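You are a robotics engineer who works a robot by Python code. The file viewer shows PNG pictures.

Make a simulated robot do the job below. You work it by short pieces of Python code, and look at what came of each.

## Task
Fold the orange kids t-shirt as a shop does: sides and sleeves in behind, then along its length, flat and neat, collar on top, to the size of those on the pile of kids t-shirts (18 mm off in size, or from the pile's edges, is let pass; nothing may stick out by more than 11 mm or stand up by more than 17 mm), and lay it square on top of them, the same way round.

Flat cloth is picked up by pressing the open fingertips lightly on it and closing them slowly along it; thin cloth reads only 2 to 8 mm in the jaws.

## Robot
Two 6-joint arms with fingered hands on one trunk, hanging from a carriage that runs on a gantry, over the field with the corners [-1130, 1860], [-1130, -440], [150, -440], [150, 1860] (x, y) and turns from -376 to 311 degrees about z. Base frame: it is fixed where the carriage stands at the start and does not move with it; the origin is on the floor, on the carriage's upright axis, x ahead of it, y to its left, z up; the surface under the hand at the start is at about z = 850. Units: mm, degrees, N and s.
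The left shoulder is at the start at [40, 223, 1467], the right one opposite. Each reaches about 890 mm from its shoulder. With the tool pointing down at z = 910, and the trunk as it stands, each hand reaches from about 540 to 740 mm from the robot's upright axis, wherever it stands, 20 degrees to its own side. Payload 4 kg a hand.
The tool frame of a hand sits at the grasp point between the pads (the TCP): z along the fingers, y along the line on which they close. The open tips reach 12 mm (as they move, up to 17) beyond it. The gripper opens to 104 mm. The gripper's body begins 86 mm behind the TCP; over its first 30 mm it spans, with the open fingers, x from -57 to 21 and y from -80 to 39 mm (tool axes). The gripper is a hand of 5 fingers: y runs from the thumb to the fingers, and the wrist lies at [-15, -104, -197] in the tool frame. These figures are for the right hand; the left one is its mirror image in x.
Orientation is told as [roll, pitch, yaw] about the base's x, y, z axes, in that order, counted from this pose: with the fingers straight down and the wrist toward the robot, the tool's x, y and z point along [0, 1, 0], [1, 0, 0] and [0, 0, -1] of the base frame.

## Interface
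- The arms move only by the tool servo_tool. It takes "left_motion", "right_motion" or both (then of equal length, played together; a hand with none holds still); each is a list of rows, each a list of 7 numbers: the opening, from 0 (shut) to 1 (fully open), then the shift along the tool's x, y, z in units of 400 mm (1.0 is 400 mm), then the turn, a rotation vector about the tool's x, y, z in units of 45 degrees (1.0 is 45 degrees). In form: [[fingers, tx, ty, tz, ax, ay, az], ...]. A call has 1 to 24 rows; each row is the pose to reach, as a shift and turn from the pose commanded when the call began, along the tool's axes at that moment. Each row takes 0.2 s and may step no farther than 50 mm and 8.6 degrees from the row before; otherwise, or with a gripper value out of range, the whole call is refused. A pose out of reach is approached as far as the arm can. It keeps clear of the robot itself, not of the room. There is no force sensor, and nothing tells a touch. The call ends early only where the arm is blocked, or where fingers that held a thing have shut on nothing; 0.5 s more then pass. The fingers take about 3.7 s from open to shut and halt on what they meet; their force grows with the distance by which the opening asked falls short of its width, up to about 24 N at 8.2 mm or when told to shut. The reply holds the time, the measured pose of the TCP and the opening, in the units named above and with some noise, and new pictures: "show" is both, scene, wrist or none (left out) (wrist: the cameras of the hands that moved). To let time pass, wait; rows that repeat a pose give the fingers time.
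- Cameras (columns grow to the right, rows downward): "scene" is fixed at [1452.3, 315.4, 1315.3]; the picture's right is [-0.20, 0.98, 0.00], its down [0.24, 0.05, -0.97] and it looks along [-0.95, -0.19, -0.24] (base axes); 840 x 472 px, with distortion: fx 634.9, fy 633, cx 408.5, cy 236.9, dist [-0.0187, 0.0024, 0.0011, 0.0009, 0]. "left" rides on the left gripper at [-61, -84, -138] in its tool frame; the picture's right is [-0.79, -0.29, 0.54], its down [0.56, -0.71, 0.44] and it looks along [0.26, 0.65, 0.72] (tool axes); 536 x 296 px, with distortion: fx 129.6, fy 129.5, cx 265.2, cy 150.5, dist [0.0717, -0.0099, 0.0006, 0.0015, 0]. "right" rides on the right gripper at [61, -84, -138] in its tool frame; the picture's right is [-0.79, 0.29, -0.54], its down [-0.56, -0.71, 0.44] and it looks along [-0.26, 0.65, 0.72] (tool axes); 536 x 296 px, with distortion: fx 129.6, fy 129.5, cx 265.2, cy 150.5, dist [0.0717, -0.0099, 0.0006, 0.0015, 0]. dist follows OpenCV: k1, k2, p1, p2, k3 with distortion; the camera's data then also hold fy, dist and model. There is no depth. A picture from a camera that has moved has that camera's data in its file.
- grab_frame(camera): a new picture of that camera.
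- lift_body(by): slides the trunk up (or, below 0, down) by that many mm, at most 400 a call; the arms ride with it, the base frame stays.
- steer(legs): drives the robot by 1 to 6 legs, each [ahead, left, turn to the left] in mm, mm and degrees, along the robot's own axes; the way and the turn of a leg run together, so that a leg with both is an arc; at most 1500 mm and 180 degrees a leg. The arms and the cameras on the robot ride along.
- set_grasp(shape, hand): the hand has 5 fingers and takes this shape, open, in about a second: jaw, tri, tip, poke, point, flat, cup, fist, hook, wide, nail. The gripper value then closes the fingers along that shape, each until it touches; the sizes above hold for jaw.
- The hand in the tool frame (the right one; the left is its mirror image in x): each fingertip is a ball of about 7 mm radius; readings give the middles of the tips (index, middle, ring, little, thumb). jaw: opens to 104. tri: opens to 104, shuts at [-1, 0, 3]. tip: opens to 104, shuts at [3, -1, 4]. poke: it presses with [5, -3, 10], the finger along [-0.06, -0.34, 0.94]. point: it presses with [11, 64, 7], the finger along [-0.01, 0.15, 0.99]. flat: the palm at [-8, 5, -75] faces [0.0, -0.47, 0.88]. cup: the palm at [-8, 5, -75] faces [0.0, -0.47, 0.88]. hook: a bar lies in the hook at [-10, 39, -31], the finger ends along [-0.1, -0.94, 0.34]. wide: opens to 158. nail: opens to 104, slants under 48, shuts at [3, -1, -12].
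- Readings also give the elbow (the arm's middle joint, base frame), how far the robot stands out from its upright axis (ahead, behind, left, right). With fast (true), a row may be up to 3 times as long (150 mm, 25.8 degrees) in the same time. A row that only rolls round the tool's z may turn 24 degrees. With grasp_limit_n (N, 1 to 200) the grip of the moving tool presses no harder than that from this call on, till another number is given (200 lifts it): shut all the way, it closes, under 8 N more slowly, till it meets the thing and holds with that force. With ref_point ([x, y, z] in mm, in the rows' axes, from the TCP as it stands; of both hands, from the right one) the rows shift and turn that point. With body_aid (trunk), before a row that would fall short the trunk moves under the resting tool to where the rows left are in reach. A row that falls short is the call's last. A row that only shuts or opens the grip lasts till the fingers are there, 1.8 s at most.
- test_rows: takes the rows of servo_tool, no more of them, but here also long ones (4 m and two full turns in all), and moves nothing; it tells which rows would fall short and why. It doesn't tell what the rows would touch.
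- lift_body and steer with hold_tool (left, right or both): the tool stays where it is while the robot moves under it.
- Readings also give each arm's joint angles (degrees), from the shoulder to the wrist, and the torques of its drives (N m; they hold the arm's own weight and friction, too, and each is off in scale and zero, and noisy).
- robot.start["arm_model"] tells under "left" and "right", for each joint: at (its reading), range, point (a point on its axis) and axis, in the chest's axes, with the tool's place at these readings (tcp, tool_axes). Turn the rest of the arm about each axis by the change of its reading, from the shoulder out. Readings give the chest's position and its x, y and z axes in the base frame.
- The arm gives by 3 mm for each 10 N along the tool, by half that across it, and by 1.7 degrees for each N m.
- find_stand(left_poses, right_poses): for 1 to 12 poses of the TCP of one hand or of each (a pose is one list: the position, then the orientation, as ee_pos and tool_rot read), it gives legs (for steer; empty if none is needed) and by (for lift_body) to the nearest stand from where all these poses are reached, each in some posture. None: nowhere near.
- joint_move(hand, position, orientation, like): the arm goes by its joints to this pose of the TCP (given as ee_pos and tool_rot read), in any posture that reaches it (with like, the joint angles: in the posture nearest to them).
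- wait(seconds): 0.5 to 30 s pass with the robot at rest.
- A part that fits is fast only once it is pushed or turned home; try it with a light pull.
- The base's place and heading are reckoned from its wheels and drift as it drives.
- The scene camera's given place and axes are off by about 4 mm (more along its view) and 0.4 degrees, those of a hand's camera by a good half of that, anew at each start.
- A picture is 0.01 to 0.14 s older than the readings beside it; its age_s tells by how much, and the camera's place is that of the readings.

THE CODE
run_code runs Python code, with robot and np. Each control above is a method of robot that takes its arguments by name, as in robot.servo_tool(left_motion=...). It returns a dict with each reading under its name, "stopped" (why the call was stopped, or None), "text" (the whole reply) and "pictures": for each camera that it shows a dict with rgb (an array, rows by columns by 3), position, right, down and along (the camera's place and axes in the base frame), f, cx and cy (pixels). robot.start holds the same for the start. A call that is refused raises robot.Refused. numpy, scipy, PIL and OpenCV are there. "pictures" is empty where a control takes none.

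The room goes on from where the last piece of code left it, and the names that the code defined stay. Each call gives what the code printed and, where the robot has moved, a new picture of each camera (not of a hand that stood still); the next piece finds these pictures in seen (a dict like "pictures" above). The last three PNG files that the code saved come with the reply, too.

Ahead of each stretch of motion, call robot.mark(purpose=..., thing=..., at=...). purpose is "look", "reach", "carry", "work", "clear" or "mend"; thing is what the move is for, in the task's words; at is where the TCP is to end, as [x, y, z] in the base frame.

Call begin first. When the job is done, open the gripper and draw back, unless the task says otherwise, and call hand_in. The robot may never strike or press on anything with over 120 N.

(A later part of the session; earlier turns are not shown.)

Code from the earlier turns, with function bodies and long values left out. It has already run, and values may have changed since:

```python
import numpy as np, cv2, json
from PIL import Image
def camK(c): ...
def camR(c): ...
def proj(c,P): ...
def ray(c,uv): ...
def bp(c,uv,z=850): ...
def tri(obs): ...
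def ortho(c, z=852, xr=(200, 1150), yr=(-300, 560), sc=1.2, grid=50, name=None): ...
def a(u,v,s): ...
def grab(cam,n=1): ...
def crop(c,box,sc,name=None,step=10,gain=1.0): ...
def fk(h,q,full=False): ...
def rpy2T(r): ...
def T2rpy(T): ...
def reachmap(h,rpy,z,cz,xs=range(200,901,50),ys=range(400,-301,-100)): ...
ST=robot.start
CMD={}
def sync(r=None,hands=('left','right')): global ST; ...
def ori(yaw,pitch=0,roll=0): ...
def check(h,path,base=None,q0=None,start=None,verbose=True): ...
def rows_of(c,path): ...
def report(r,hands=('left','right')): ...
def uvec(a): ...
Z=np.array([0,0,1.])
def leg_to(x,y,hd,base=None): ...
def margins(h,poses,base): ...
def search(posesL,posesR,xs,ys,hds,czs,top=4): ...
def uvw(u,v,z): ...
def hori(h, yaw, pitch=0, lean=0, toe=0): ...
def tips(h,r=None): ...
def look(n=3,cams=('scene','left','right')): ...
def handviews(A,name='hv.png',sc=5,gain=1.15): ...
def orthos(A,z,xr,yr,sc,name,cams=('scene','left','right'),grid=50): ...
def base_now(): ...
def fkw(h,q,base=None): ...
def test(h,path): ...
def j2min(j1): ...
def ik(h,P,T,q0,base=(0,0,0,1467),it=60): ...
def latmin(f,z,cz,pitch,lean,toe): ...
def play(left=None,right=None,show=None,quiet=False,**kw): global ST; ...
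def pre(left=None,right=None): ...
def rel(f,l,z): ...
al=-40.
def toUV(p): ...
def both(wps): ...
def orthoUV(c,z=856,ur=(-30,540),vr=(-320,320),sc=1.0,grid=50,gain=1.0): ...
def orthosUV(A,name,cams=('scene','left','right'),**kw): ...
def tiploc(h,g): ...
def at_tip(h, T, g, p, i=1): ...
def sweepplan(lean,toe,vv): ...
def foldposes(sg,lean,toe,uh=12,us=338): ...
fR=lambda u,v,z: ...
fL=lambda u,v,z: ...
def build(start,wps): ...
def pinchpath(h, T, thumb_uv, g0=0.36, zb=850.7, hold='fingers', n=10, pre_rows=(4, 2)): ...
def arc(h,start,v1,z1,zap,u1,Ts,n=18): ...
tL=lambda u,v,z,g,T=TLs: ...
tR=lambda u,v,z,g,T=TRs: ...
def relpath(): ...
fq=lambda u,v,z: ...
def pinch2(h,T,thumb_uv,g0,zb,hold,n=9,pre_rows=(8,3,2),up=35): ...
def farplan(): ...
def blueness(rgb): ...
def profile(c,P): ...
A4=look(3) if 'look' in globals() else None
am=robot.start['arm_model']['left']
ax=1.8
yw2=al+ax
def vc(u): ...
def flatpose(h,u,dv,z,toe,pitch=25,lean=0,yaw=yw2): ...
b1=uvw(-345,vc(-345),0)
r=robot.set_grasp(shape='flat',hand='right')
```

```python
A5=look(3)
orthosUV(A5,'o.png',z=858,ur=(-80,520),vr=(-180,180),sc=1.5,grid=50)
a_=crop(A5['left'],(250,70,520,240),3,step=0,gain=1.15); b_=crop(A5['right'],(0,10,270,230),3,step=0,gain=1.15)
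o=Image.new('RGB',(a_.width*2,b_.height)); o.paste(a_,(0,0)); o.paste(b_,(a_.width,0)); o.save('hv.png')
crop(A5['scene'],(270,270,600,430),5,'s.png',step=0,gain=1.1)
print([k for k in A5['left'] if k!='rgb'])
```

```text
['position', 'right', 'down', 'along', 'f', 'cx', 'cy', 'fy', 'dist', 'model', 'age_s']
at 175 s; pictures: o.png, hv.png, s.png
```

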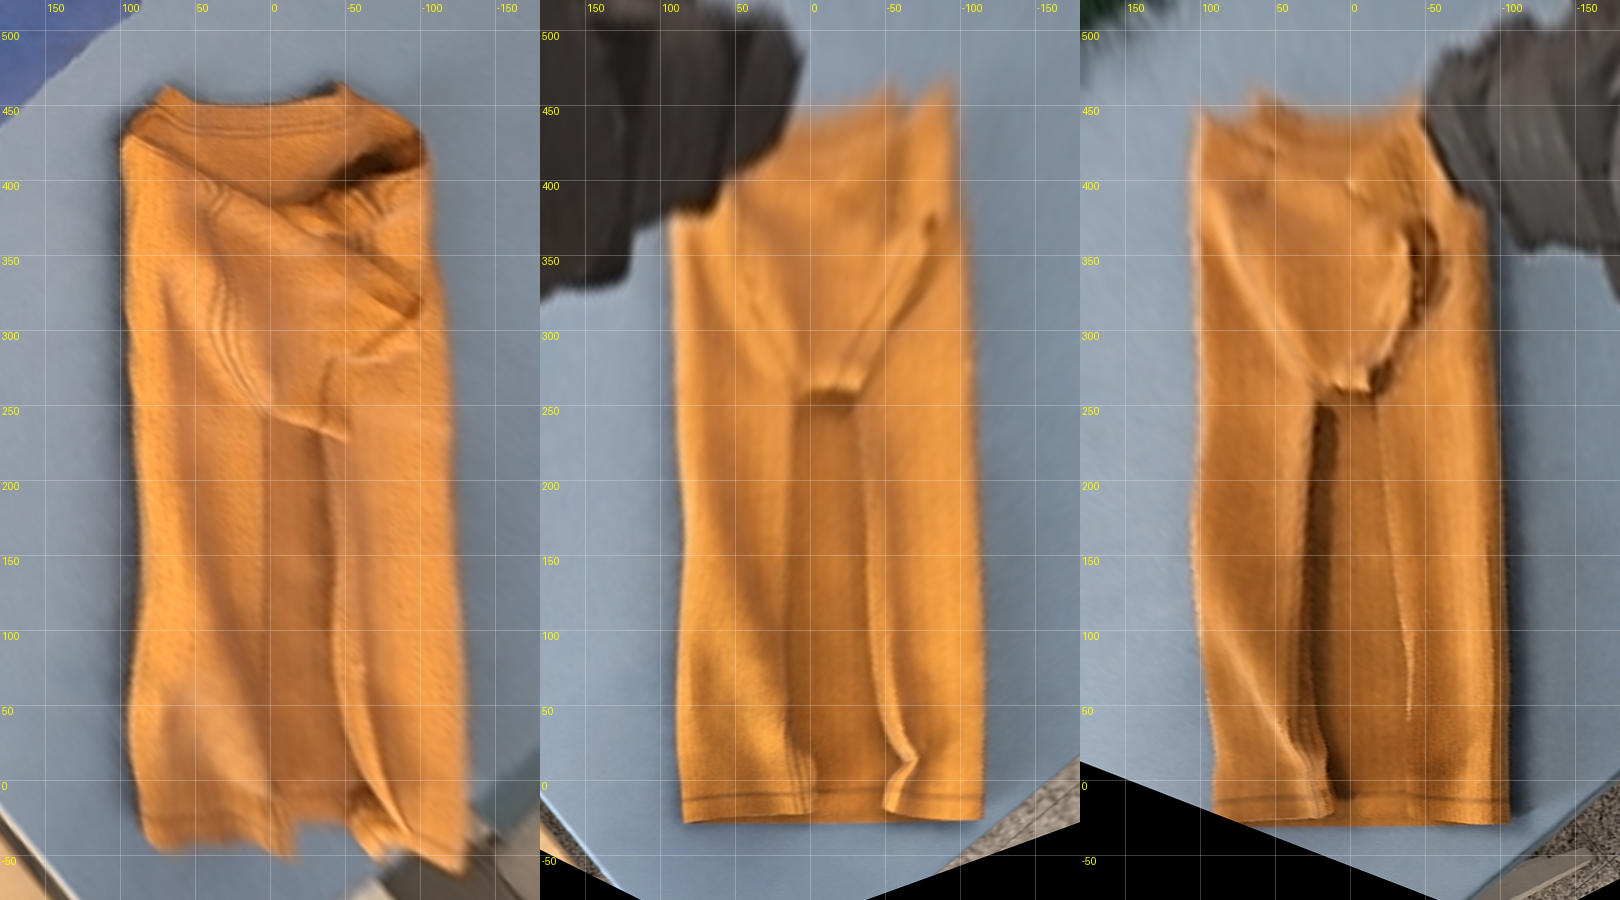

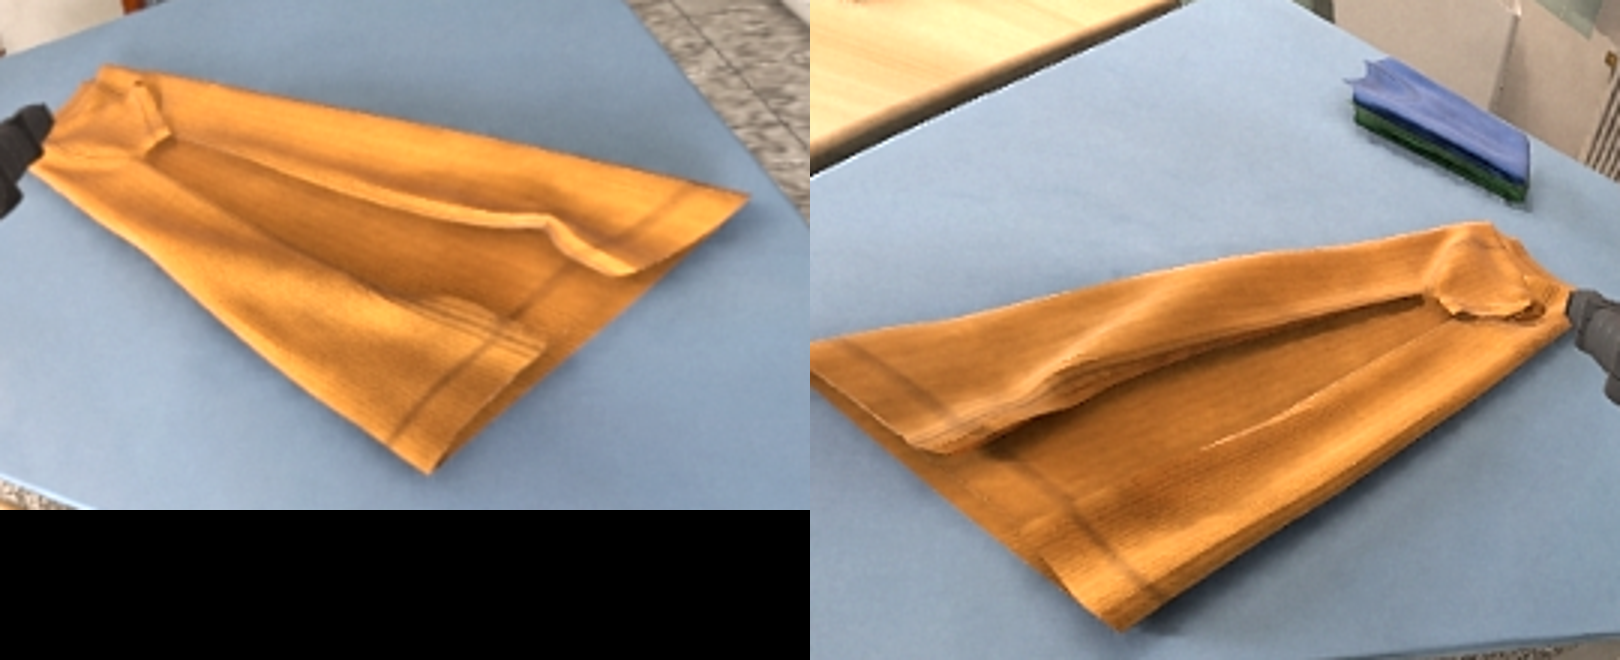

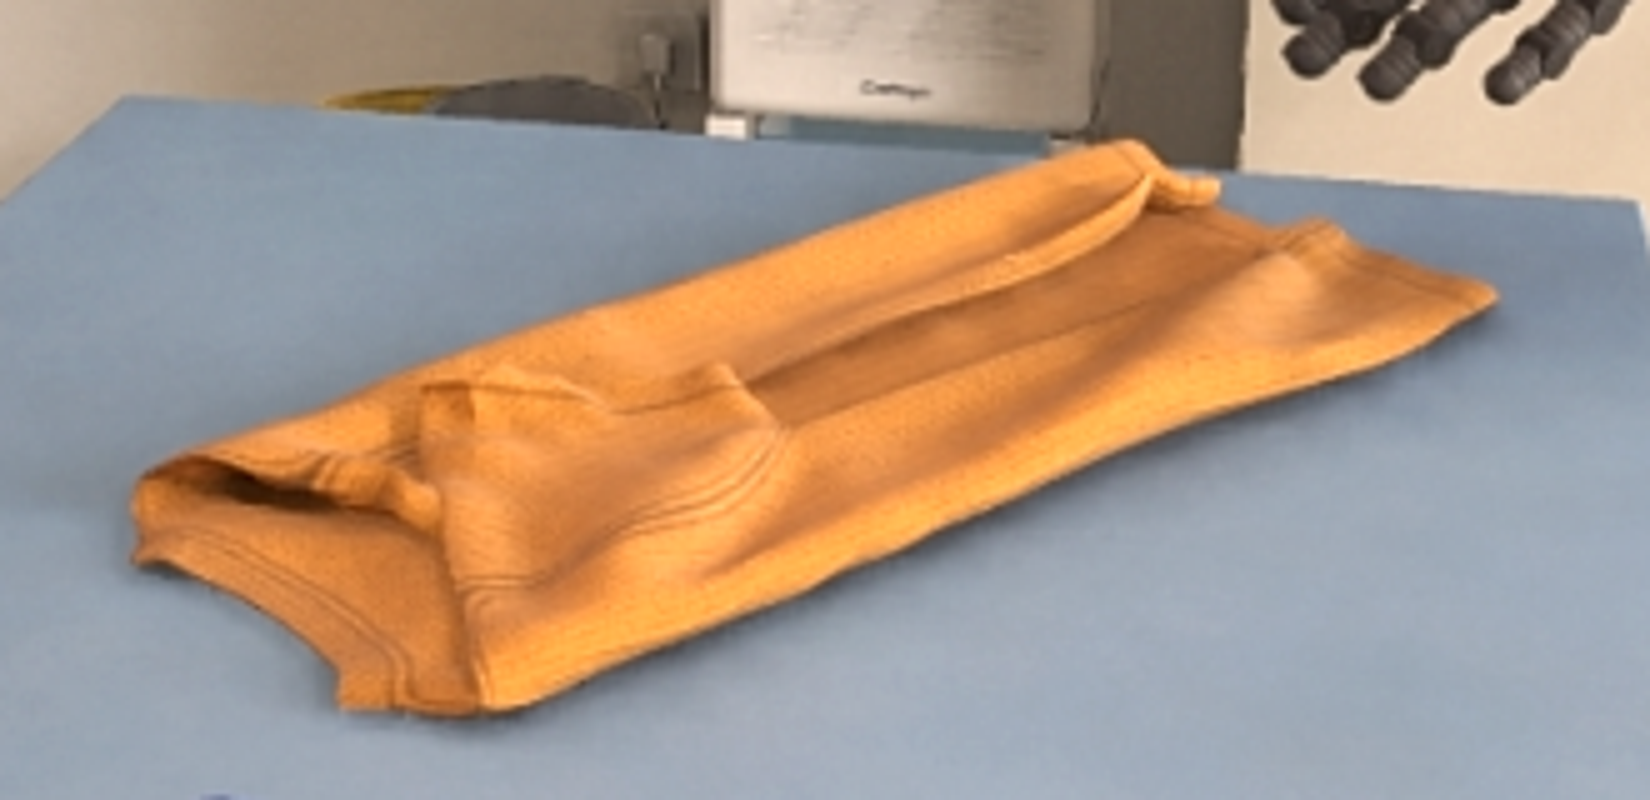

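```python
def vc(u): return -11+ (u+25)*np.tan(np.radians(1.6))
yw2=al+1.6
def flatpose(h,u,dv,z,toe,pitch=26,lean=0,yaw=None):
    T=hori(h,yw2 if yaw is None else yaw,pitch,lean,toe); sg=1 if h=='left' else -1
    C=np.array([20*sg,59,-36.4])
    return uvw(u,vc(u)+sg*dv,z)-T@C,T
b=base_now()
for cz in (1327,1300):
  for toe in (45,52):
    for h in ('left','right'):
        out=[]
        for u in (392,280,160,40):
            P,T=flatpose(h,u,80,858,toe); q,e,mg=ik(h,P,T,np.array([18,15,0,100,14,-60,6.]),(b[0],b[1],b[2],cz)); pts=fk(h,q,True)[2]
            out.append((round(mg),round(e),round(q[3]),[round(pts[i][2]+cz) for i in (3,4,5,6)]))
        print(cz,toe,h,out)
```

```text
1327 45 left [(4, 16, 6, [1166, 1094, 944, 918]), (8, 0, 73, [1009, 980, 931, 906]), (6, 0, 99, [983, 962, 931, 906]), (6, 0, 115, [1000, 974, 931, 906])]
1327 45 right [(19, 0, 32, [1096, 1041, 931, 906]), (7, 0, 78, [1000, 973, 931, 906]), (4, 0, 102, [984, 962, 931, 906]), (1, 0, 117, [1010, 981, 931, 906])]
1327 52 left [(7, 31, 9, [1162, 1094, 952, 926]), (12, 0, 67, [1019, 987, 931, 906]), (10, 0, 96, [983, 962, 931, 906]), (11, 0, 114, [993, 969, 931, 906])]
1327 52 right [(7, 13, 9, [1156, 1086, 940, 915]), (10, 0, 74, [1006, 978, 931, 906]), (8, 0, 100, [982, 961, 931, 906]), (6, 0, 116, [1001, 975, 931, 906])]
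1300 45 left [(20, 0, 22, [1106, 1048, 931, 906]), (7, 0, 79, [980, 960, 931, 906]), (6, 0, 104, [956, 943, 931, 906]), (5, 0, 121, [975, 956, 931, 906])]
1300 45 right [(16, 0, 47, [1045, 1005, 931, 906]), (6, 0, 84, [972, 953, 931, 906]), (3, 0, 107, [958, 944, 931, 906]), (-1, 0, 122, [986, 965, 931, 906])]
1300 52 left [(8, 18, 10, [1142, 1077, 942, 916]), (11, 0, 74, [989, 966, 931, 906]), (9, 0, 101, [956, 943, 931, 906]), (10, 0, 119, [967, 951, 931, 906])]
1300 52 right [(22, 0, 31, [1083, 1032, 931, 906]), (10, 0, 80, [977, 958, 931, 906]), (8, 0, 105, [955, 943, 931, 906]), (5, 0, 121, [976, 957, 931, 906])]
at 175 s; pictures: none, as the robot has not moved
```

```python
def flatT(h,dirdeg,slope_dir,gam):
    # fingers point along dirdeg (world), the palm plane falls by gam degrees toward slope_dir
    s=np.array([np.cos(np.radians(slope_dir)),np.sin(np.radians(slope_dir)),0])
    n=-Z*np.cos(np.radians(gam))-s*np.sin(np.radians(gam))
    d=np.array([np.cos(np.radians(dirdeg)),np.sin(np.radians(dirdeg)),0]); d=d-Z*(d@n)/(Z@n); d/=np.linalg.norm(d)
    nt=np.array([0,-0.47,0.88]); nt/=np.linalg.norm(nt); dt=np.array([0,nt[2],-nt[1]])
    return np.c_[np.cross(d,n),d,n]@np.c_[np.cross(dt,nt),dt,nt].T
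def flatpose(h,u,dv,z,toe,gam=7):
    sg=1 if h=='left' else -1
    T=flatT(h,yw2-sg*toe,yw2-sg*90,gam); C=np.array([20*sg,59,-36.4])
    return uvw(u,vc(u)+sg*dv,z)-T@C,T
FT=np.array([[15.9,95.7,-24.6],[-10.4,105.7,-19.5],[-34.5,98.0,-23.8],[-59.4,72.9,-33.7],[41.3,57.8,-47.0]])
def ftips(h,P,T):
    F=FT.copy()
    if h=='left': F[:,0]*=-1
    return P+F@T.T
for h in ('left','right'):
    P,T=flatpose(h,388,80,859,45); print(h,np.round(T2rpy(T),1),np.round([toUV(p) for p in ftips(h,P,T)],0).tolist(), 'cam',(P+T@np.array([-61 if h=='left' else 61,-84,-138])).round(0),'wrist',(P+T@np.array([15 if h=='left' else -15,-104,-197])).round(0))
    for cz in (1327,1315):
        out=[]
        for u,toe in ((388,45),(275,48),(160,50),(40,52)):
            P,T=flatpose(h,u,80,859,toe); q,e,mg=ik(h,P,T,np.array([18,15,0,100,14,-60,6.]),(b[0],b[1],b[2],cz)); pts=fk(h,q,True)[2]
            out.append((round(mg),round(e),round(q[3]),[round(pts[i][2]+cz) for i in (3,4,5)]))
        print(cz,h,out)
```

```text
left [  5.4 -23.  -85.9] [[391.0, 28.0, 859.0], [417.0, 39.0, 861.0], [427.0, 62.0, 864.0], [425.0, 99.0, 865.0], [341.0, 40.0, 863.0]] cam [528. 277. 889.] wrist [595. 326. 942.]
1327 left [(19, 5, 24, [1120, 1062, 945]), (7, 0, 74, [1009, 983, 943]), (7, 0, 99, [983, 965, 944]), (8, 0, 116, [994, 973, 944])]
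1315 left [(19, 0, 28, [1103, 1048, 942]), (7, 0, 77, [996, 974, 943]), (7, 0, 101, [971, 957, 944]), (8, 0, 118, [983, 965, 944])]
right [ -5.4 -23.    9.1] [[388.0, -27.0, 859.0], [415.0, -36.0, 861.0], [426.0, -59.0, 864.0], [426.0, -96.0, 865.0], [339.0, -41.0, 863.0]] cam [347.  55. 889.] wrist [314. -21. 942.]
1327 right [(16, 0, 42, [1075, 1029, 942]), (7, 0, 80, [1000, 976, 943]), (5, 0, 102, [983, 965, 944]), (3, 0, 118, [1003, 980, 944])]
1315 right [(15, 0, 47, [1057, 1015, 942]), (6, 0, 83, [988, 968, 943]), (5, 0, 104, [972, 957, 944]), (3, 0, 120, [992, 972, 944])]
at 175 s; pictures: none, as the robot has not moved
```

```python
robot.mark(purpose="work",thing="orange kids t-shirt, press the side folds flat",at=[float(x) for x in flatpose('left',388,80,859,45)[0]])
r=robot.lift_body(by=-52); sync(r)
def patpath(h,u,toe,dv0,dv1,z,n0=6,up=42):
    P0,T=flatpose(h,u,dv0,z+up,toe); P1,_=flatpose(h,u,dv0,z+18,toe); P2,_=flatpose(h,u,dv1,z,toe)
    return build(CMD[h],[(n0,P0,T,1.0),(2,P1,T,1.0),(4,P2,T,1.0),(1,P2,T,1.0)])
pl=patpath('left',388,45,83,79,859,11); pr=patpath('right',388,45,83,79,859,11)
if pre(pl,pr):
    r=play(pl,pr); print(r['left_fingertips'],r['right_fingertips']); print(r['left_joint torques'],r['right_joint torques'])
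    B=look(2); crop(B['scene'],(200,200,640,440),4,'s.png',step=0,gain=1.1)
```

```text
left: rows 18 margin 4.5 at 4 q=[ 14.  -7.   0. 100.  24. -72. -31.] err 0.0 step 36.7mm 3.2deg dq 9.5 elbow z 972
right: rows 18 margin 5.6 at 5 q=[ 15.  -5.   0.  97.  22. -66. -29.] err 0.0 step 38.3mm 3.4deg dq 8.9 elbow z 970
t 180.0 stopped None base [-12.3, 497.7, -35.9] chest 1315.2
  left [610.6, 152.5, 802.0] [5.4, -23.3, -85.6] w 95.8 dev [ 0.5 -0.1  1.2] q [46.0, -3.4, 0.0, 30.1, 58.4, -41.4, -82.6]
  right [486.3, 3.3, 801.8] [-5.2, -23.3, 8.8] w 0.0 dev [ 0.  -0.3  1. ] q [36.2, -3.4, 0.0, 47.3, 49.5, -42.4, -70.1]
[[-14.5, 96.0, -25.3], [10.4, 105.7, -19.5], [34.5, 98.0, -23.8], [59.0, 76.2, -36.7], [-40.8, 55.7, -46.1]] [[15.2, 96.0, -25.0], [-10.1, 104.5, -20.2], [-35.2, 96.7, -24.1], [-58.8, 74.8, -36.5], [40.0, 56.3, -47.9]]
[17.96, -0.79, -0.36, 7.19, 0.16, 0.04, -0.09] [19.93, -0.72, -0.4, 5.32, -0.11, 0.29, 0.03]
at 180 s; pictures: scene, right, left, s.png
```

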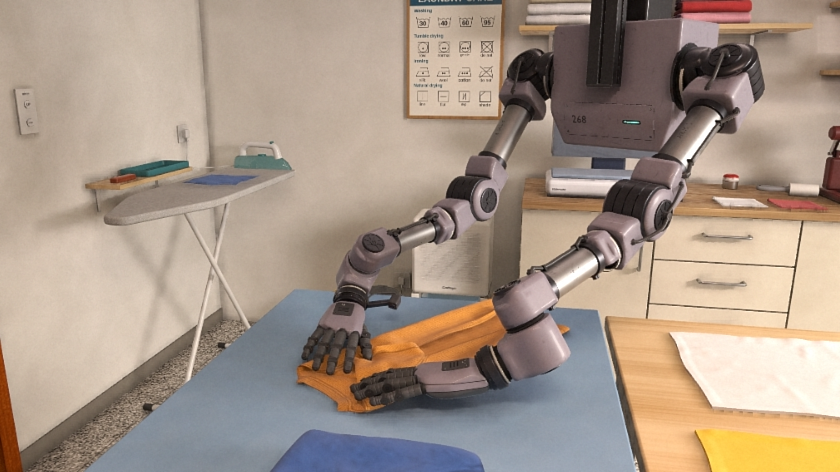

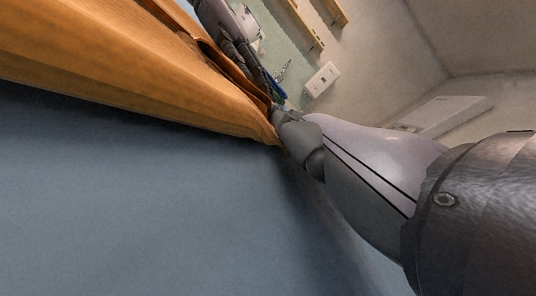

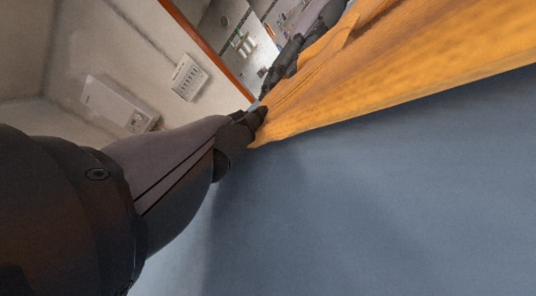

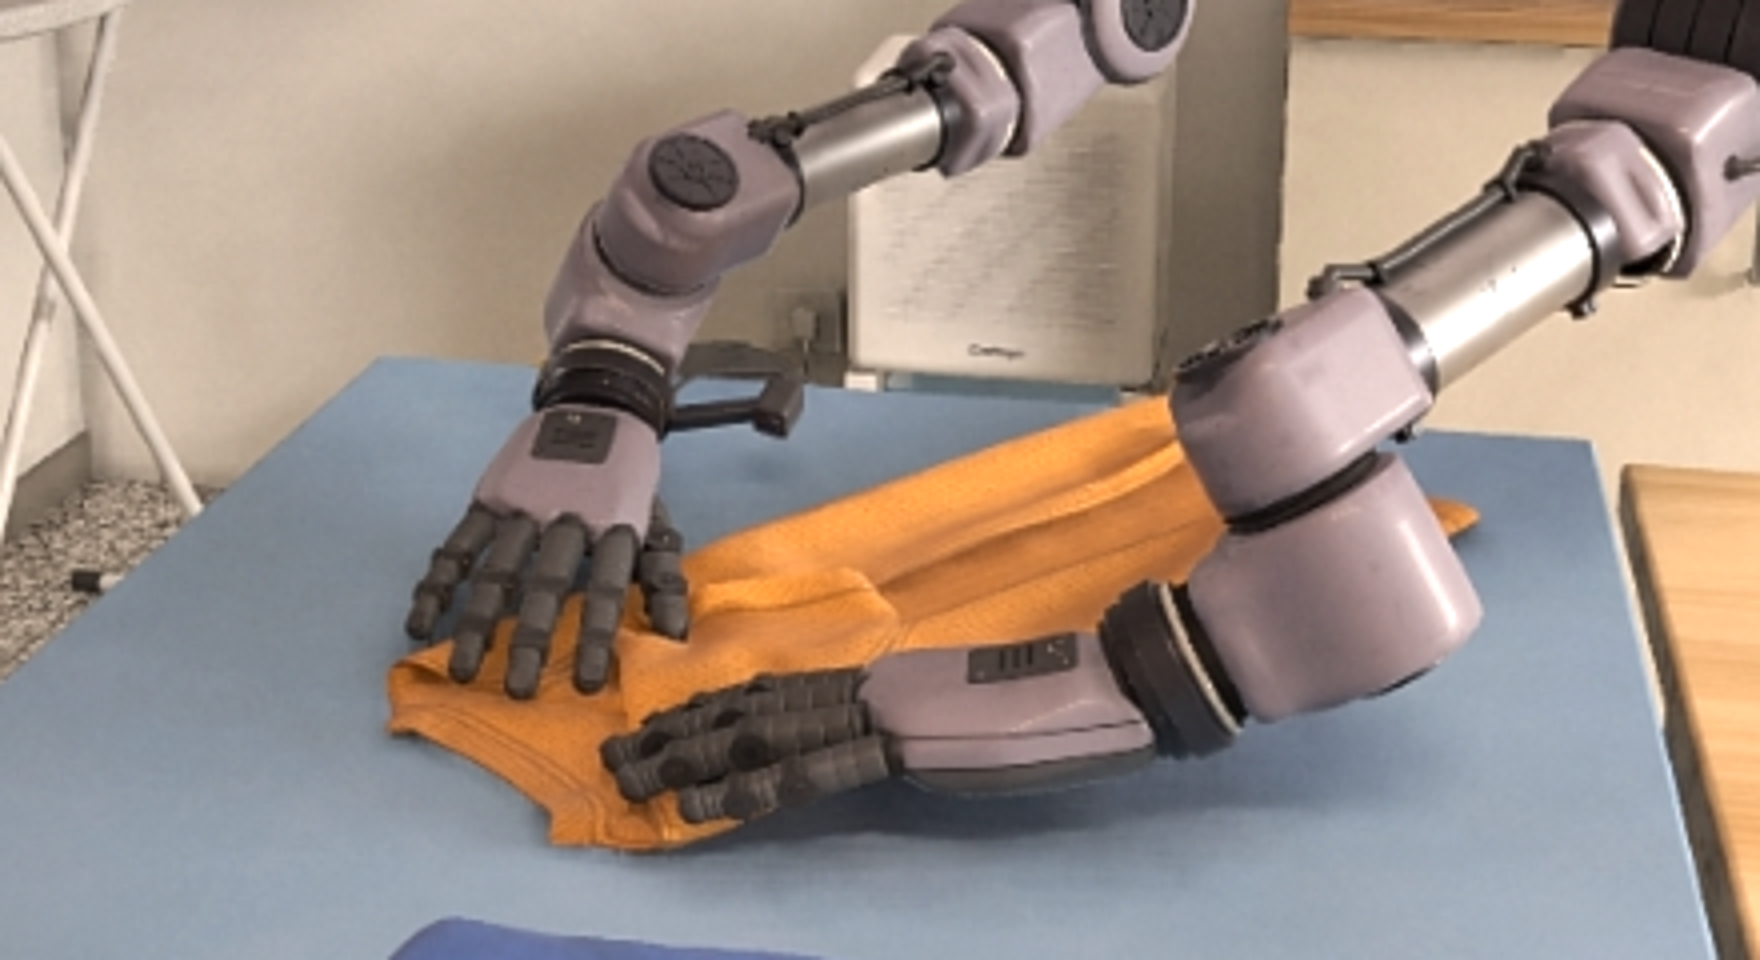

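```python
def hop(h,u0,toe0,dv0,u1,toe1,dv1,z=859,up=36,gam=7):
    Pa,Ta=flatpose(h,u0,dv0,z+22,toe0,gam); Pb,Tb=flatpose(h,(u0+u1)/2,(dv0+dv1)/2,z+up+8,(toe0+toe1)/2,gam); Pc,Tc=flatpose(h,u1,dv1,z+up-4,toe1,gam)
    return [(2,Pa,Ta,1.0),(3,Pb,Tb,1.0),(3,Pc,Tc,1.0)]
pl=build(CMD['left'],hop('left',388,45,79,280,48,76,gam=5)); pr=build(CMD['right'],hop('right',388,45,79,280,48,76,gam=5))
if pre(pl,pr):
    r=play(pl,pr)
    B=look(3); crop(B['scene'],(270,270,600,430),5,'s.png',step=0,gain=1.1)
```

```text
left: rows 8 margin 6.7 at 7 q=[ 18.  -5.   0.  81.  45. -60. -62.] err 0.0 step 23.4mm 1.0deg dq 11.5 elbow z 997
right: rows 8 margin 5.8 at 7 q=[ 13.  -5.   0.  87.  41. -57. -58.] err 0.0 step 23.3mm 1.0deg dq 9.3 elbow z 989
t 182.2 stopped None base [-12.3, 497.7, -35.9] chest 1315.2
  left [524.1, 217.1, 832.7] [3.9, -24.5, -87.9] w 95.8 dev [0.2 0.1 0.3] q [17.3, -4.9, 0.0, 81.8, 44.4, -59.3, -62.0]
  right [403.4, 72.8, 832.5] [-3.5, -24.5, 11.2] w 0.0 dev [-0.7  0.1  0.1] q [13.4, -5.1, 0.0, 86.8, 41.3, -57.3, -57.7]
at 182 s; pictures: scene, right, left, s.png
```

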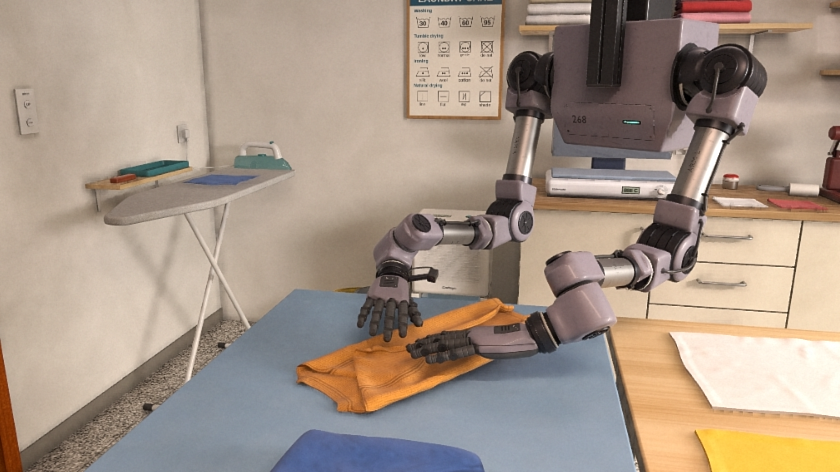

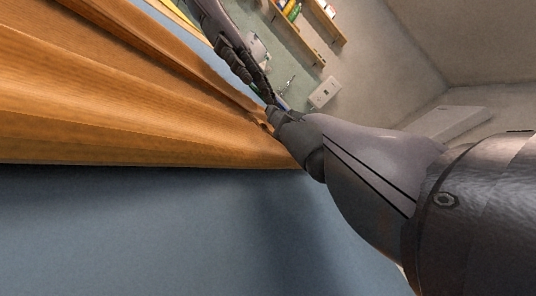

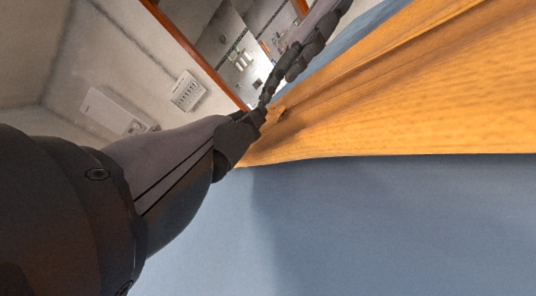

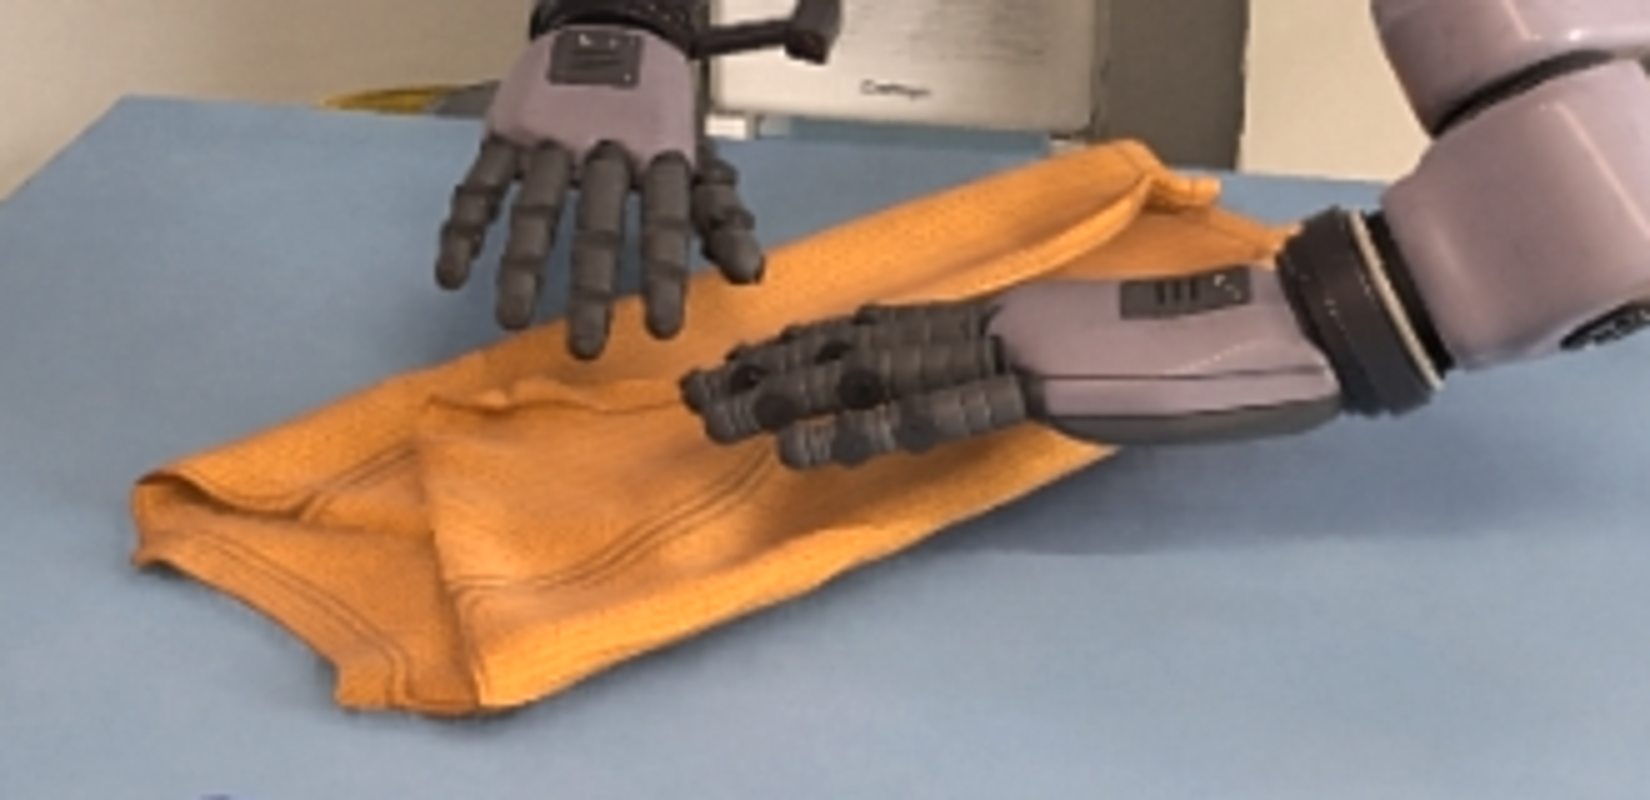

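```python
def press(h,u,toe,dv0,dv1,z,gam=5):
    P1,T=flatpose(h,u,dv0,z+19,toe,gam); P2,_=flatpose(h,u,dv1,z,toe,gam)
    return [(2,P1,T,1.0),(4,P2,T,1.0),(1,P2,T,1.0)]
W={h:press(h,285,48,102,94,857)+hop(h,285,48,94,185,50,104,z=857,gam=5)+press(h,185,50,104,95,856.5) for h in ('left','right')}
pl=build(CMD['left'],W['left']); pr=build(CMD['right'],W['right'])
if pre(pl,pr):
    r=play(pl,pr); print(r['left_fingertips'],r['right_fingertips'])
    B=look(3); crop(B['scene'],(270,240,640,430),4,'s.png',step=0,gain=1.1)
```

```text
left: rows 22 margin 9.1 at 0 q=[ 18.  -3.   0.  79.  47. -59. -63.] err 0.0 step 22.1mm 0.3deg dq 6.4 elbow z 973
right: rows 22 margin 8.1 at 0 q=[ 14.  -3.   0.  85.  44. -57. -59.] err 0.0 step 22.2mm 0.3deg dq 5.9 elbow z 970
t 187.1 stopped None base [-12.3, 497.7, -35.9] chest 1315.2
  left [463.4, 291.2, 798.8] [3.3, -24.7, -89.9] w 95.8 dev [ 0.6 -0.1  0.8] q [2.6, -0.7, 0.0, 95.0, 50.9, -60.7, -65.2]
  right [317.3, 115.8, 798.8] [-3.2, -24.3, 13.0] w 0.0 dev [ 0.4 -0.   0.8] q [-1.6, -2.3, 0.0, 99.4, 46.6, -57.8, -61.6]
[[-14.5, 96.0, -25.3], [10.1, 105.9, -18.6], [34.5, 98.0, -23.8], [59.0, 76.2, -36.7], [-39.7, 55.6, -46.7]] [[15.1, 96.8, -25.2], [-9.6, 108.2, -22.3], [-35.2, 96.7, -24.1], [-58.8, 74.8, -36.5], [41.1, 55.7, -46.4]]
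at 188 s; pictures: scene, right, left, s.png
```

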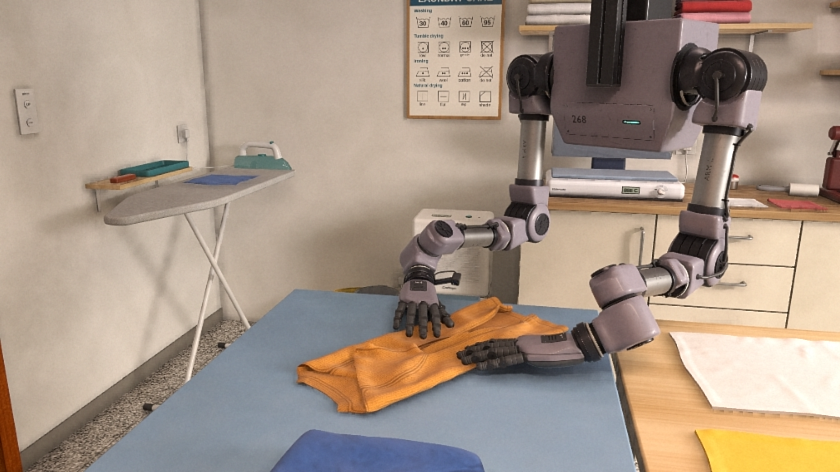

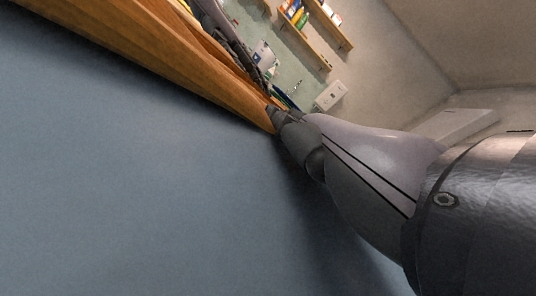

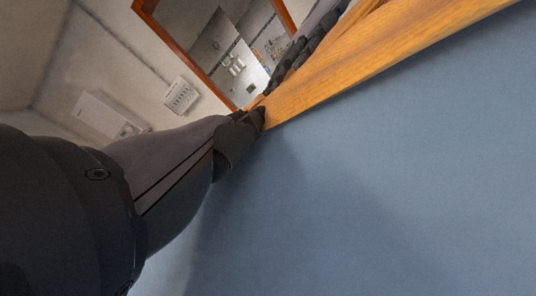

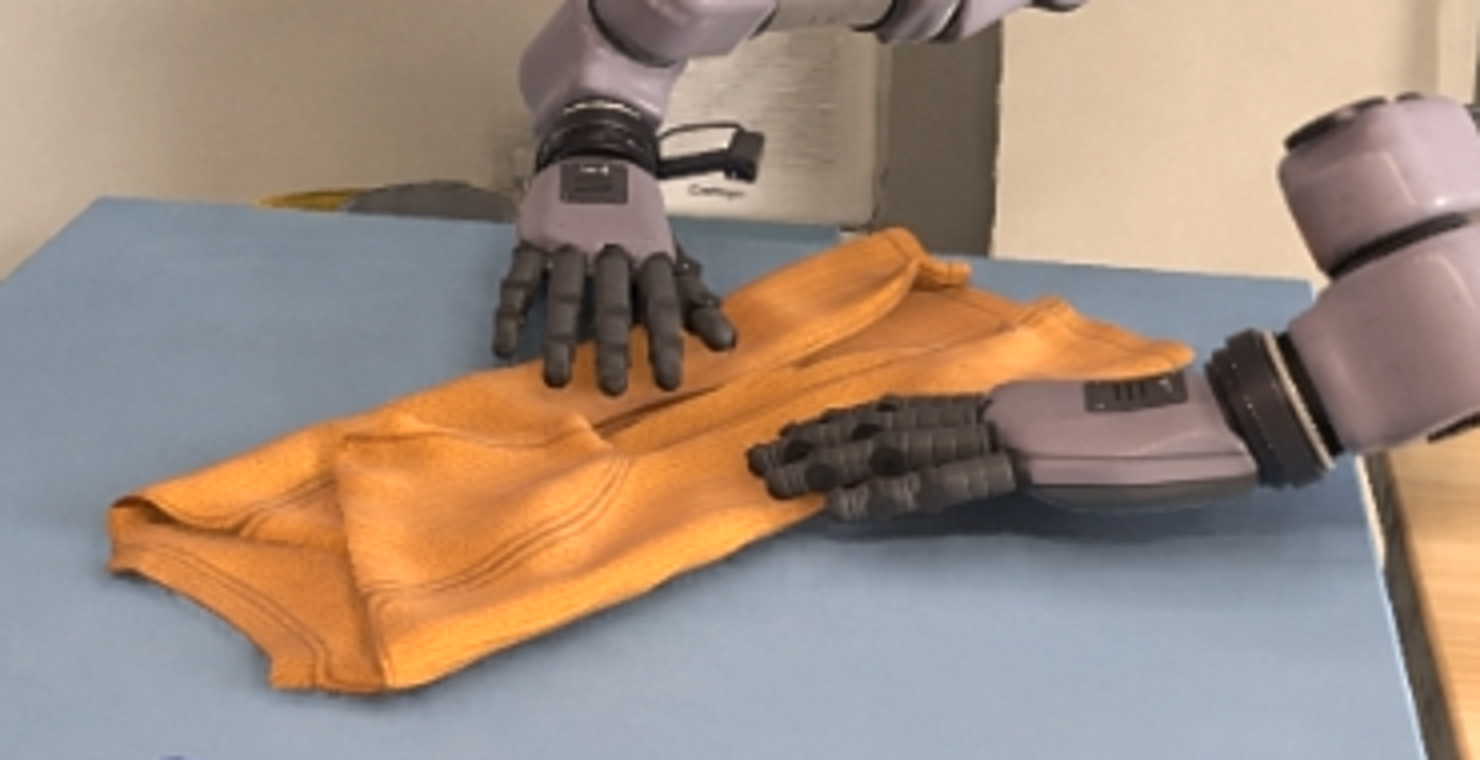

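```python
orthos(A5,850,(150,750),(380,700),1.5,'o.png',grid=50)
```

```text
at 188 s; pictures: o.png
```

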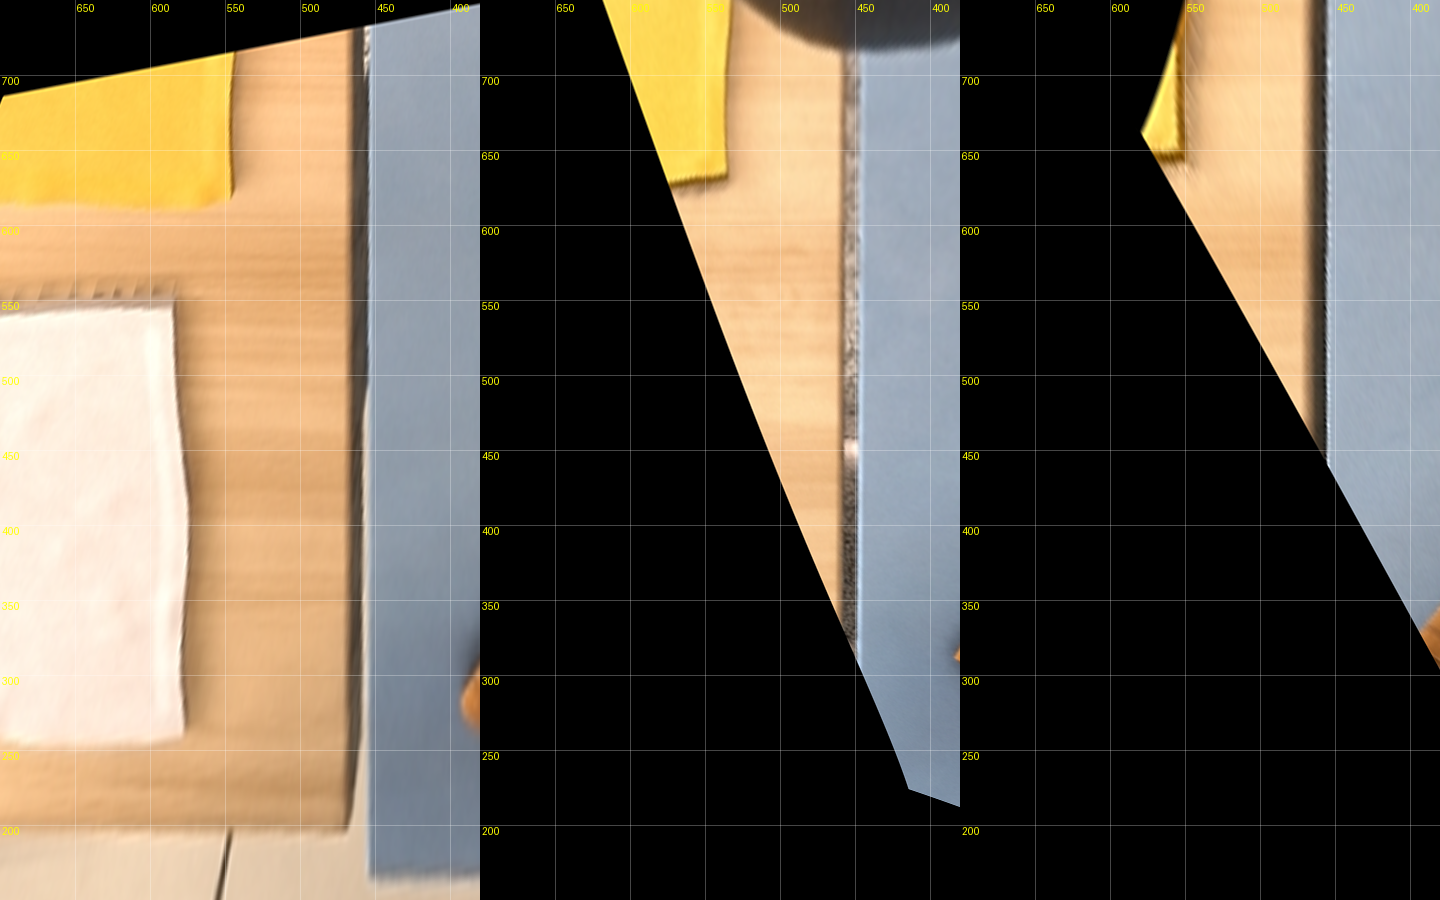

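```python
W={}
for h in ('left','right'):
    P,T=flatpose(h,185,101,857.5,50,5)
    W[h]=[(2,P,T,1.0)]+hop(h,185,50,101,62,52,88,z=859,gam=7)+press(h,62,52,88,88,857.5,gam=7)
pl=build(CMD['left'],W['left']); pr=build(CMD['right'],W['right'])
if pre(pl,pr):
    r=play(pl,pr); print(r['left_fingertips'],r['right_fingertips'])
    B=look(3); crop(B['scene'],(270,240,640,430),4,'s.png',step=0,gain=1.1)
```

```text
left: rows 17 margin 8.7 at 8 q=[-15.  -2.   0. 120.  46. -68. -61.] err 0.0 step 26.4mm 1.0deg dq 5.7 elbow z 970
right: rows 17 margin 4.0 at 9 q=[-21.  -7.   0. 124.  41. -65. -62.] err 0.0 step 26.3mm 1.0deg dq 5.3 elbow z 970
t 191.5 stopped None base [-12.3, 497.7, -35.9] chest 1315.2
  left [364.8, 364.7, 800.5] [4.7, -22.9, -92.3] w 0.0 dev [ 0.4 -0.   0.6] q [-17.1, -1.4, 0.0, 115.0, 49.2, -63.0, -66.9]
  right [223.5, 194.8, 800.4] [-4.6, -23.0, 15.6] w 0.0 dev [0.2 0.2 0.5] q [-21.0, -5.3, 0.0, 117.6, 45.0, -60.1, -66.1]
[[-15.1, 96.8, -27.0], [9.4, 107.4, -20.3], [34.5, 98.0, -23.8], [59.0, 76.2, -36.7], [-41.1, 55.8, -46.6]] [[15.1, 96.8, -25.2], [-9.6, 108.2, -22.3], [-35.2, 96.7, -24.1], [-58.8, 74.8, -36.5], [39.9, 57.1, -46.7]]
at 192 s; pictures: scene, right, left, s.png
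```

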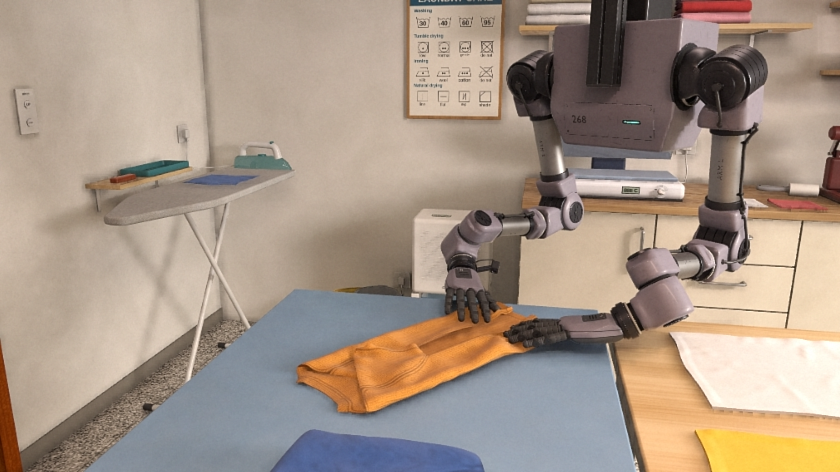

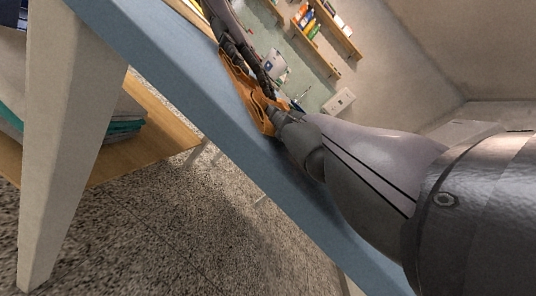

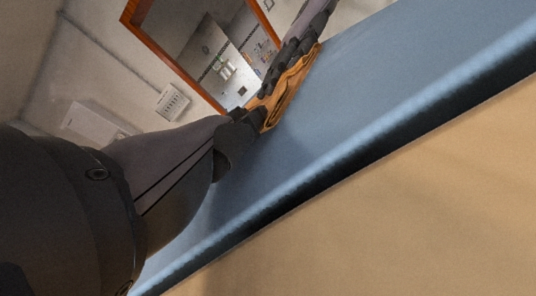

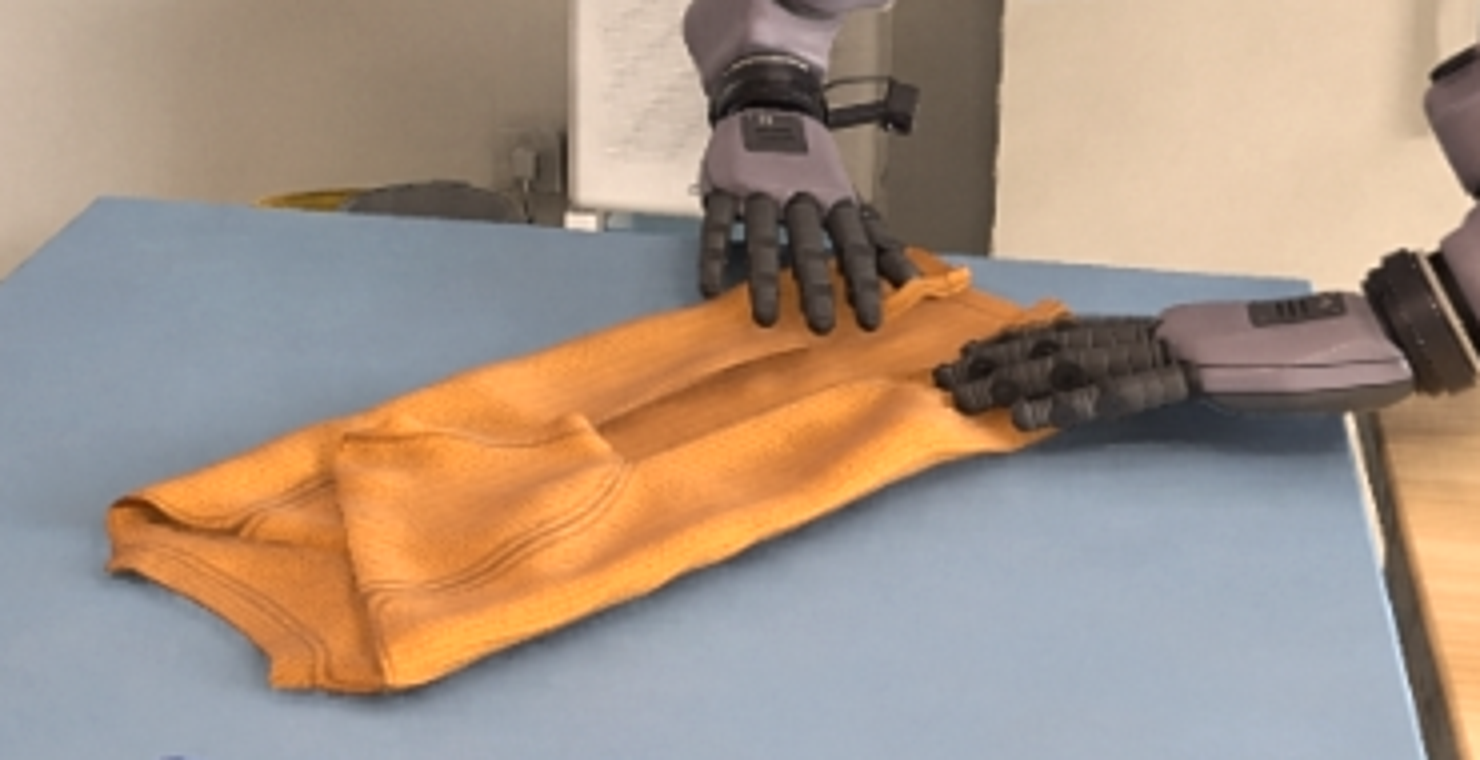

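```python
def tbl(cz,lat,z,pitch,lean,toe,fs=(560,590,620,650,680,710,740,770)):
    out=[]
    for f in fs:
        T=hori('left',0,pitch,lean,toe); q,e,mg=ik('left',np.array([f,lat,z]),T,np.array([18,10,0,100,14,-90,6.]),(0,0,0,cz))
        out.append(f'{f}:{mg:.0f}/{e:.0f}/q4={q[3]:.0f},q6={q[5]:.0f}')
    print(cz,lat,z,(pitch,lean,toe),' '.join(out))
for z in (860,1000):
    for o in ((-5,10,15),(-5,10,25),(0,15,15),(0,20,5),(-15,15,10)):
        tbl(1315,65,z,*o)
```

```text
1315 65 860 (-5, 10, 15) 560:-10/0/q4=85,q6=-75 590:-6/0/q4=77,q6=-73 620:-2/0/q4=69,q6=-70 650:2/0/q4=59,q6=-65 680:6/0/q4=46,q6=-60 710:10/0/q4=23,q6=-49 740:10/28/q4=22,q6=-49 770:11/56/q4=22,q6=-49
1315 65 860 (-5, 10, 25) 560:-7/0/q4=83,q6=-79 590:-3/0/q4=76,q6=-76 620:1/0/q4=67,q6=-72 650:5/0/q4=56,q6=-68 680:9/0/q4=41,q6=-61 710:11/7/q4=22,q6=-52 740:12/39/q4=22,q6=-52 770:12/67/q4=22,q6=-52
1315 65 860 (0, 15, 15) 560:-8/0/q4=88,q6=-72 590:-5/0/q4=81,q6=-70 620:-1/0/q4=73,q6=-67 650:3/0/q4=64,q6=-63 680:6/0/q4=52,q6=-58 710:11/0/q4=35,q6=-50 740:12/20/q4=22,q6=-44 770:13/48/q4=22,q6=-44
1315 65 860 (0, 20, 5) 560:-9/0/q4=90,q6=-69 590:-6/0/q4=83,q6=-67 620:-2/0/q4=75,q6=-64 650:1/0/q4=67,q6=-60 680:5/0/q4=56,q6=-56 710:9/0/q4=41,q6=-49 740:12/7/q4=18,q6=-38 770:12/39/q4=22,q6=-41
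1315 65 860 (-15, 15, 10) 560:-5/0/q4=78,q6=-83 590:-1/0/q4=70,q6=-80 620:2/0/q4=60,q6=-76 650:6/0/q4=47,q6=-70 680:10/0/q4=26,q6=-60 710:11/25/q4=22,q6=-58 740:11/53/q4=22,q6=-58 770:12/80/q4=22,q6=-58
1315 65 1000 (-5, 10, 15) 560:-8/38/q4=98,q6=-97 590:-6/7/q4=91,q6=-94 620:-3/0/q4=83,q6=-91 650:1/0/q4=75,q6=-87 680:5/0/q4=65,q6=-82 710:8/0/q4=53,q6=-76 740:9/0/q4=36,q6=-68 770:10/17/q4=23,q6=-61
1315 65 1000 (-5, 10, 25) 560:-7/6/q4=97,q6=-100 590:-3/0/q4=89,q6=-97 620:0/0/q4=82,q6=-93 650:4/0/q4=73,q6=-89 680:8/0/q4=62,q6=-84 710:9/0/q4=49,q6=-77 740:11/0/q4=26,q6=-66 770:12/28/q4=23,q6=-64
1315 65 1000 (0, 15, 15) 560:-9/12/q4=102,q6=-94 590:-6/0/q4=95,q6=-91 620:-2/0/q4=88,q6=-88 650:2/0/q4=80,q6=-84 680:5/0/q4=71,q6=-80 710:9/0/q4=60,q6=-75 740:10/0/q4=46,q6=-68 770:11/1/q4=13,q6=-52
1315 65 1000 (0, 20, 5) 560:-10/23/q4=104,q6=-91 590:-8/0/q4=98,q6=-88 620:-3/0/q4=91,q6=-85 650:0/0/q4=83,q6=-82 680:4/0/q4=74,q6=-78 710:7/0/q4=64,q6=-73 740:10/0/q4=51,q6=-67 770:11/0/q4=32,q6=-57
1315 65 1000 (-15, 15, 10) 560:-6/2/q4=91,q6=-104 590:-2/0/q4=84,q6=-101 620:2/0/q4=75,q6=-97 650:6/0/q4=66,q6=-92 680:8/0/q4=54,q6=-86 710:9/0/q4=36,q6=-78 740:10/15/q4=24,q6=-71 770:11/45/q4=23,q6=-70
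at 192 s; pictures: none, as the robot has not moved
```

```python
def pilecrop(c,pad=12,W=780):
    pts=np.array([[x,y,z] for x in (780,975) for y in (42,280) for z in (850,893)],float)
    px=np.array([proj(c,p) for p in pts]); x0,y0=np.floor(px.min(0)-pad).astype(int); x1,y1=np.ceil(px.max(0)+pad).astype(int)
    Hh,Ww=c['rgb'].shape[:2]; x0=max(x0,0);y0=max(y0,0);x1=min(x1,Ww);y1=min(y1,Hh)
    if x1-x0<5 or y1-y0<5: return None
    return crop(c,(x0,y0,x1,y1),max(1,int(min(W/(x1-x0),520/(y1-y0)))),step=0,gain=1.5)
ims=[]
for nm in ('A0','A1','A2','Aa','A3','A5'):
    for k in ('left','right'):
        c=globals()[nm][k]; d=np.array([875,160,880])-np.array(c['position'])
        if d@np.array(c['along'])>0.3*np.linalg.norm(d):
            im=pilecrop(c); print(nm,k,np.round(c['position']),None if im is None else im.size)
            if im is not None and nm in('A0','A1','A5','A2'): ims.append(im)
o=Image.new('RGB',(1600,530*((len(ims)+1)//2)))
for i,im in enumerate(ims): o.paste(im,((i%2)*800,(i//2)*530))
o.save('p.png')
```

```text
A0 left [ 443.  271. 1296.] (525, 460)
A0 right [ 429.  -31. 1392.] (624, 516)
A1 left [ 639.  250. 1142.] (510, 396)
A1 right [ 630.   19. 1144.] (600, 408)
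A2 left [ 405.  424. 1177.] (540, 468)
A2 right [ 170.  160. 1177.] (546, 474)
Aa left [ 450.  402. 1144.] (460, 435)
Aa right [ 151.  149. 1144.] (684, 396)
A3 left [ 198.  236. 1120.] (600, 440)
A3 right [ 478.  -25. 1136.] (505, 475)
A5 left [ 360.  450. 1120.] (528, 450)
A5 right [ 122.  149. 1136.] (540, 486)
at 192 s; pictures: none, as the robot has not moved
```

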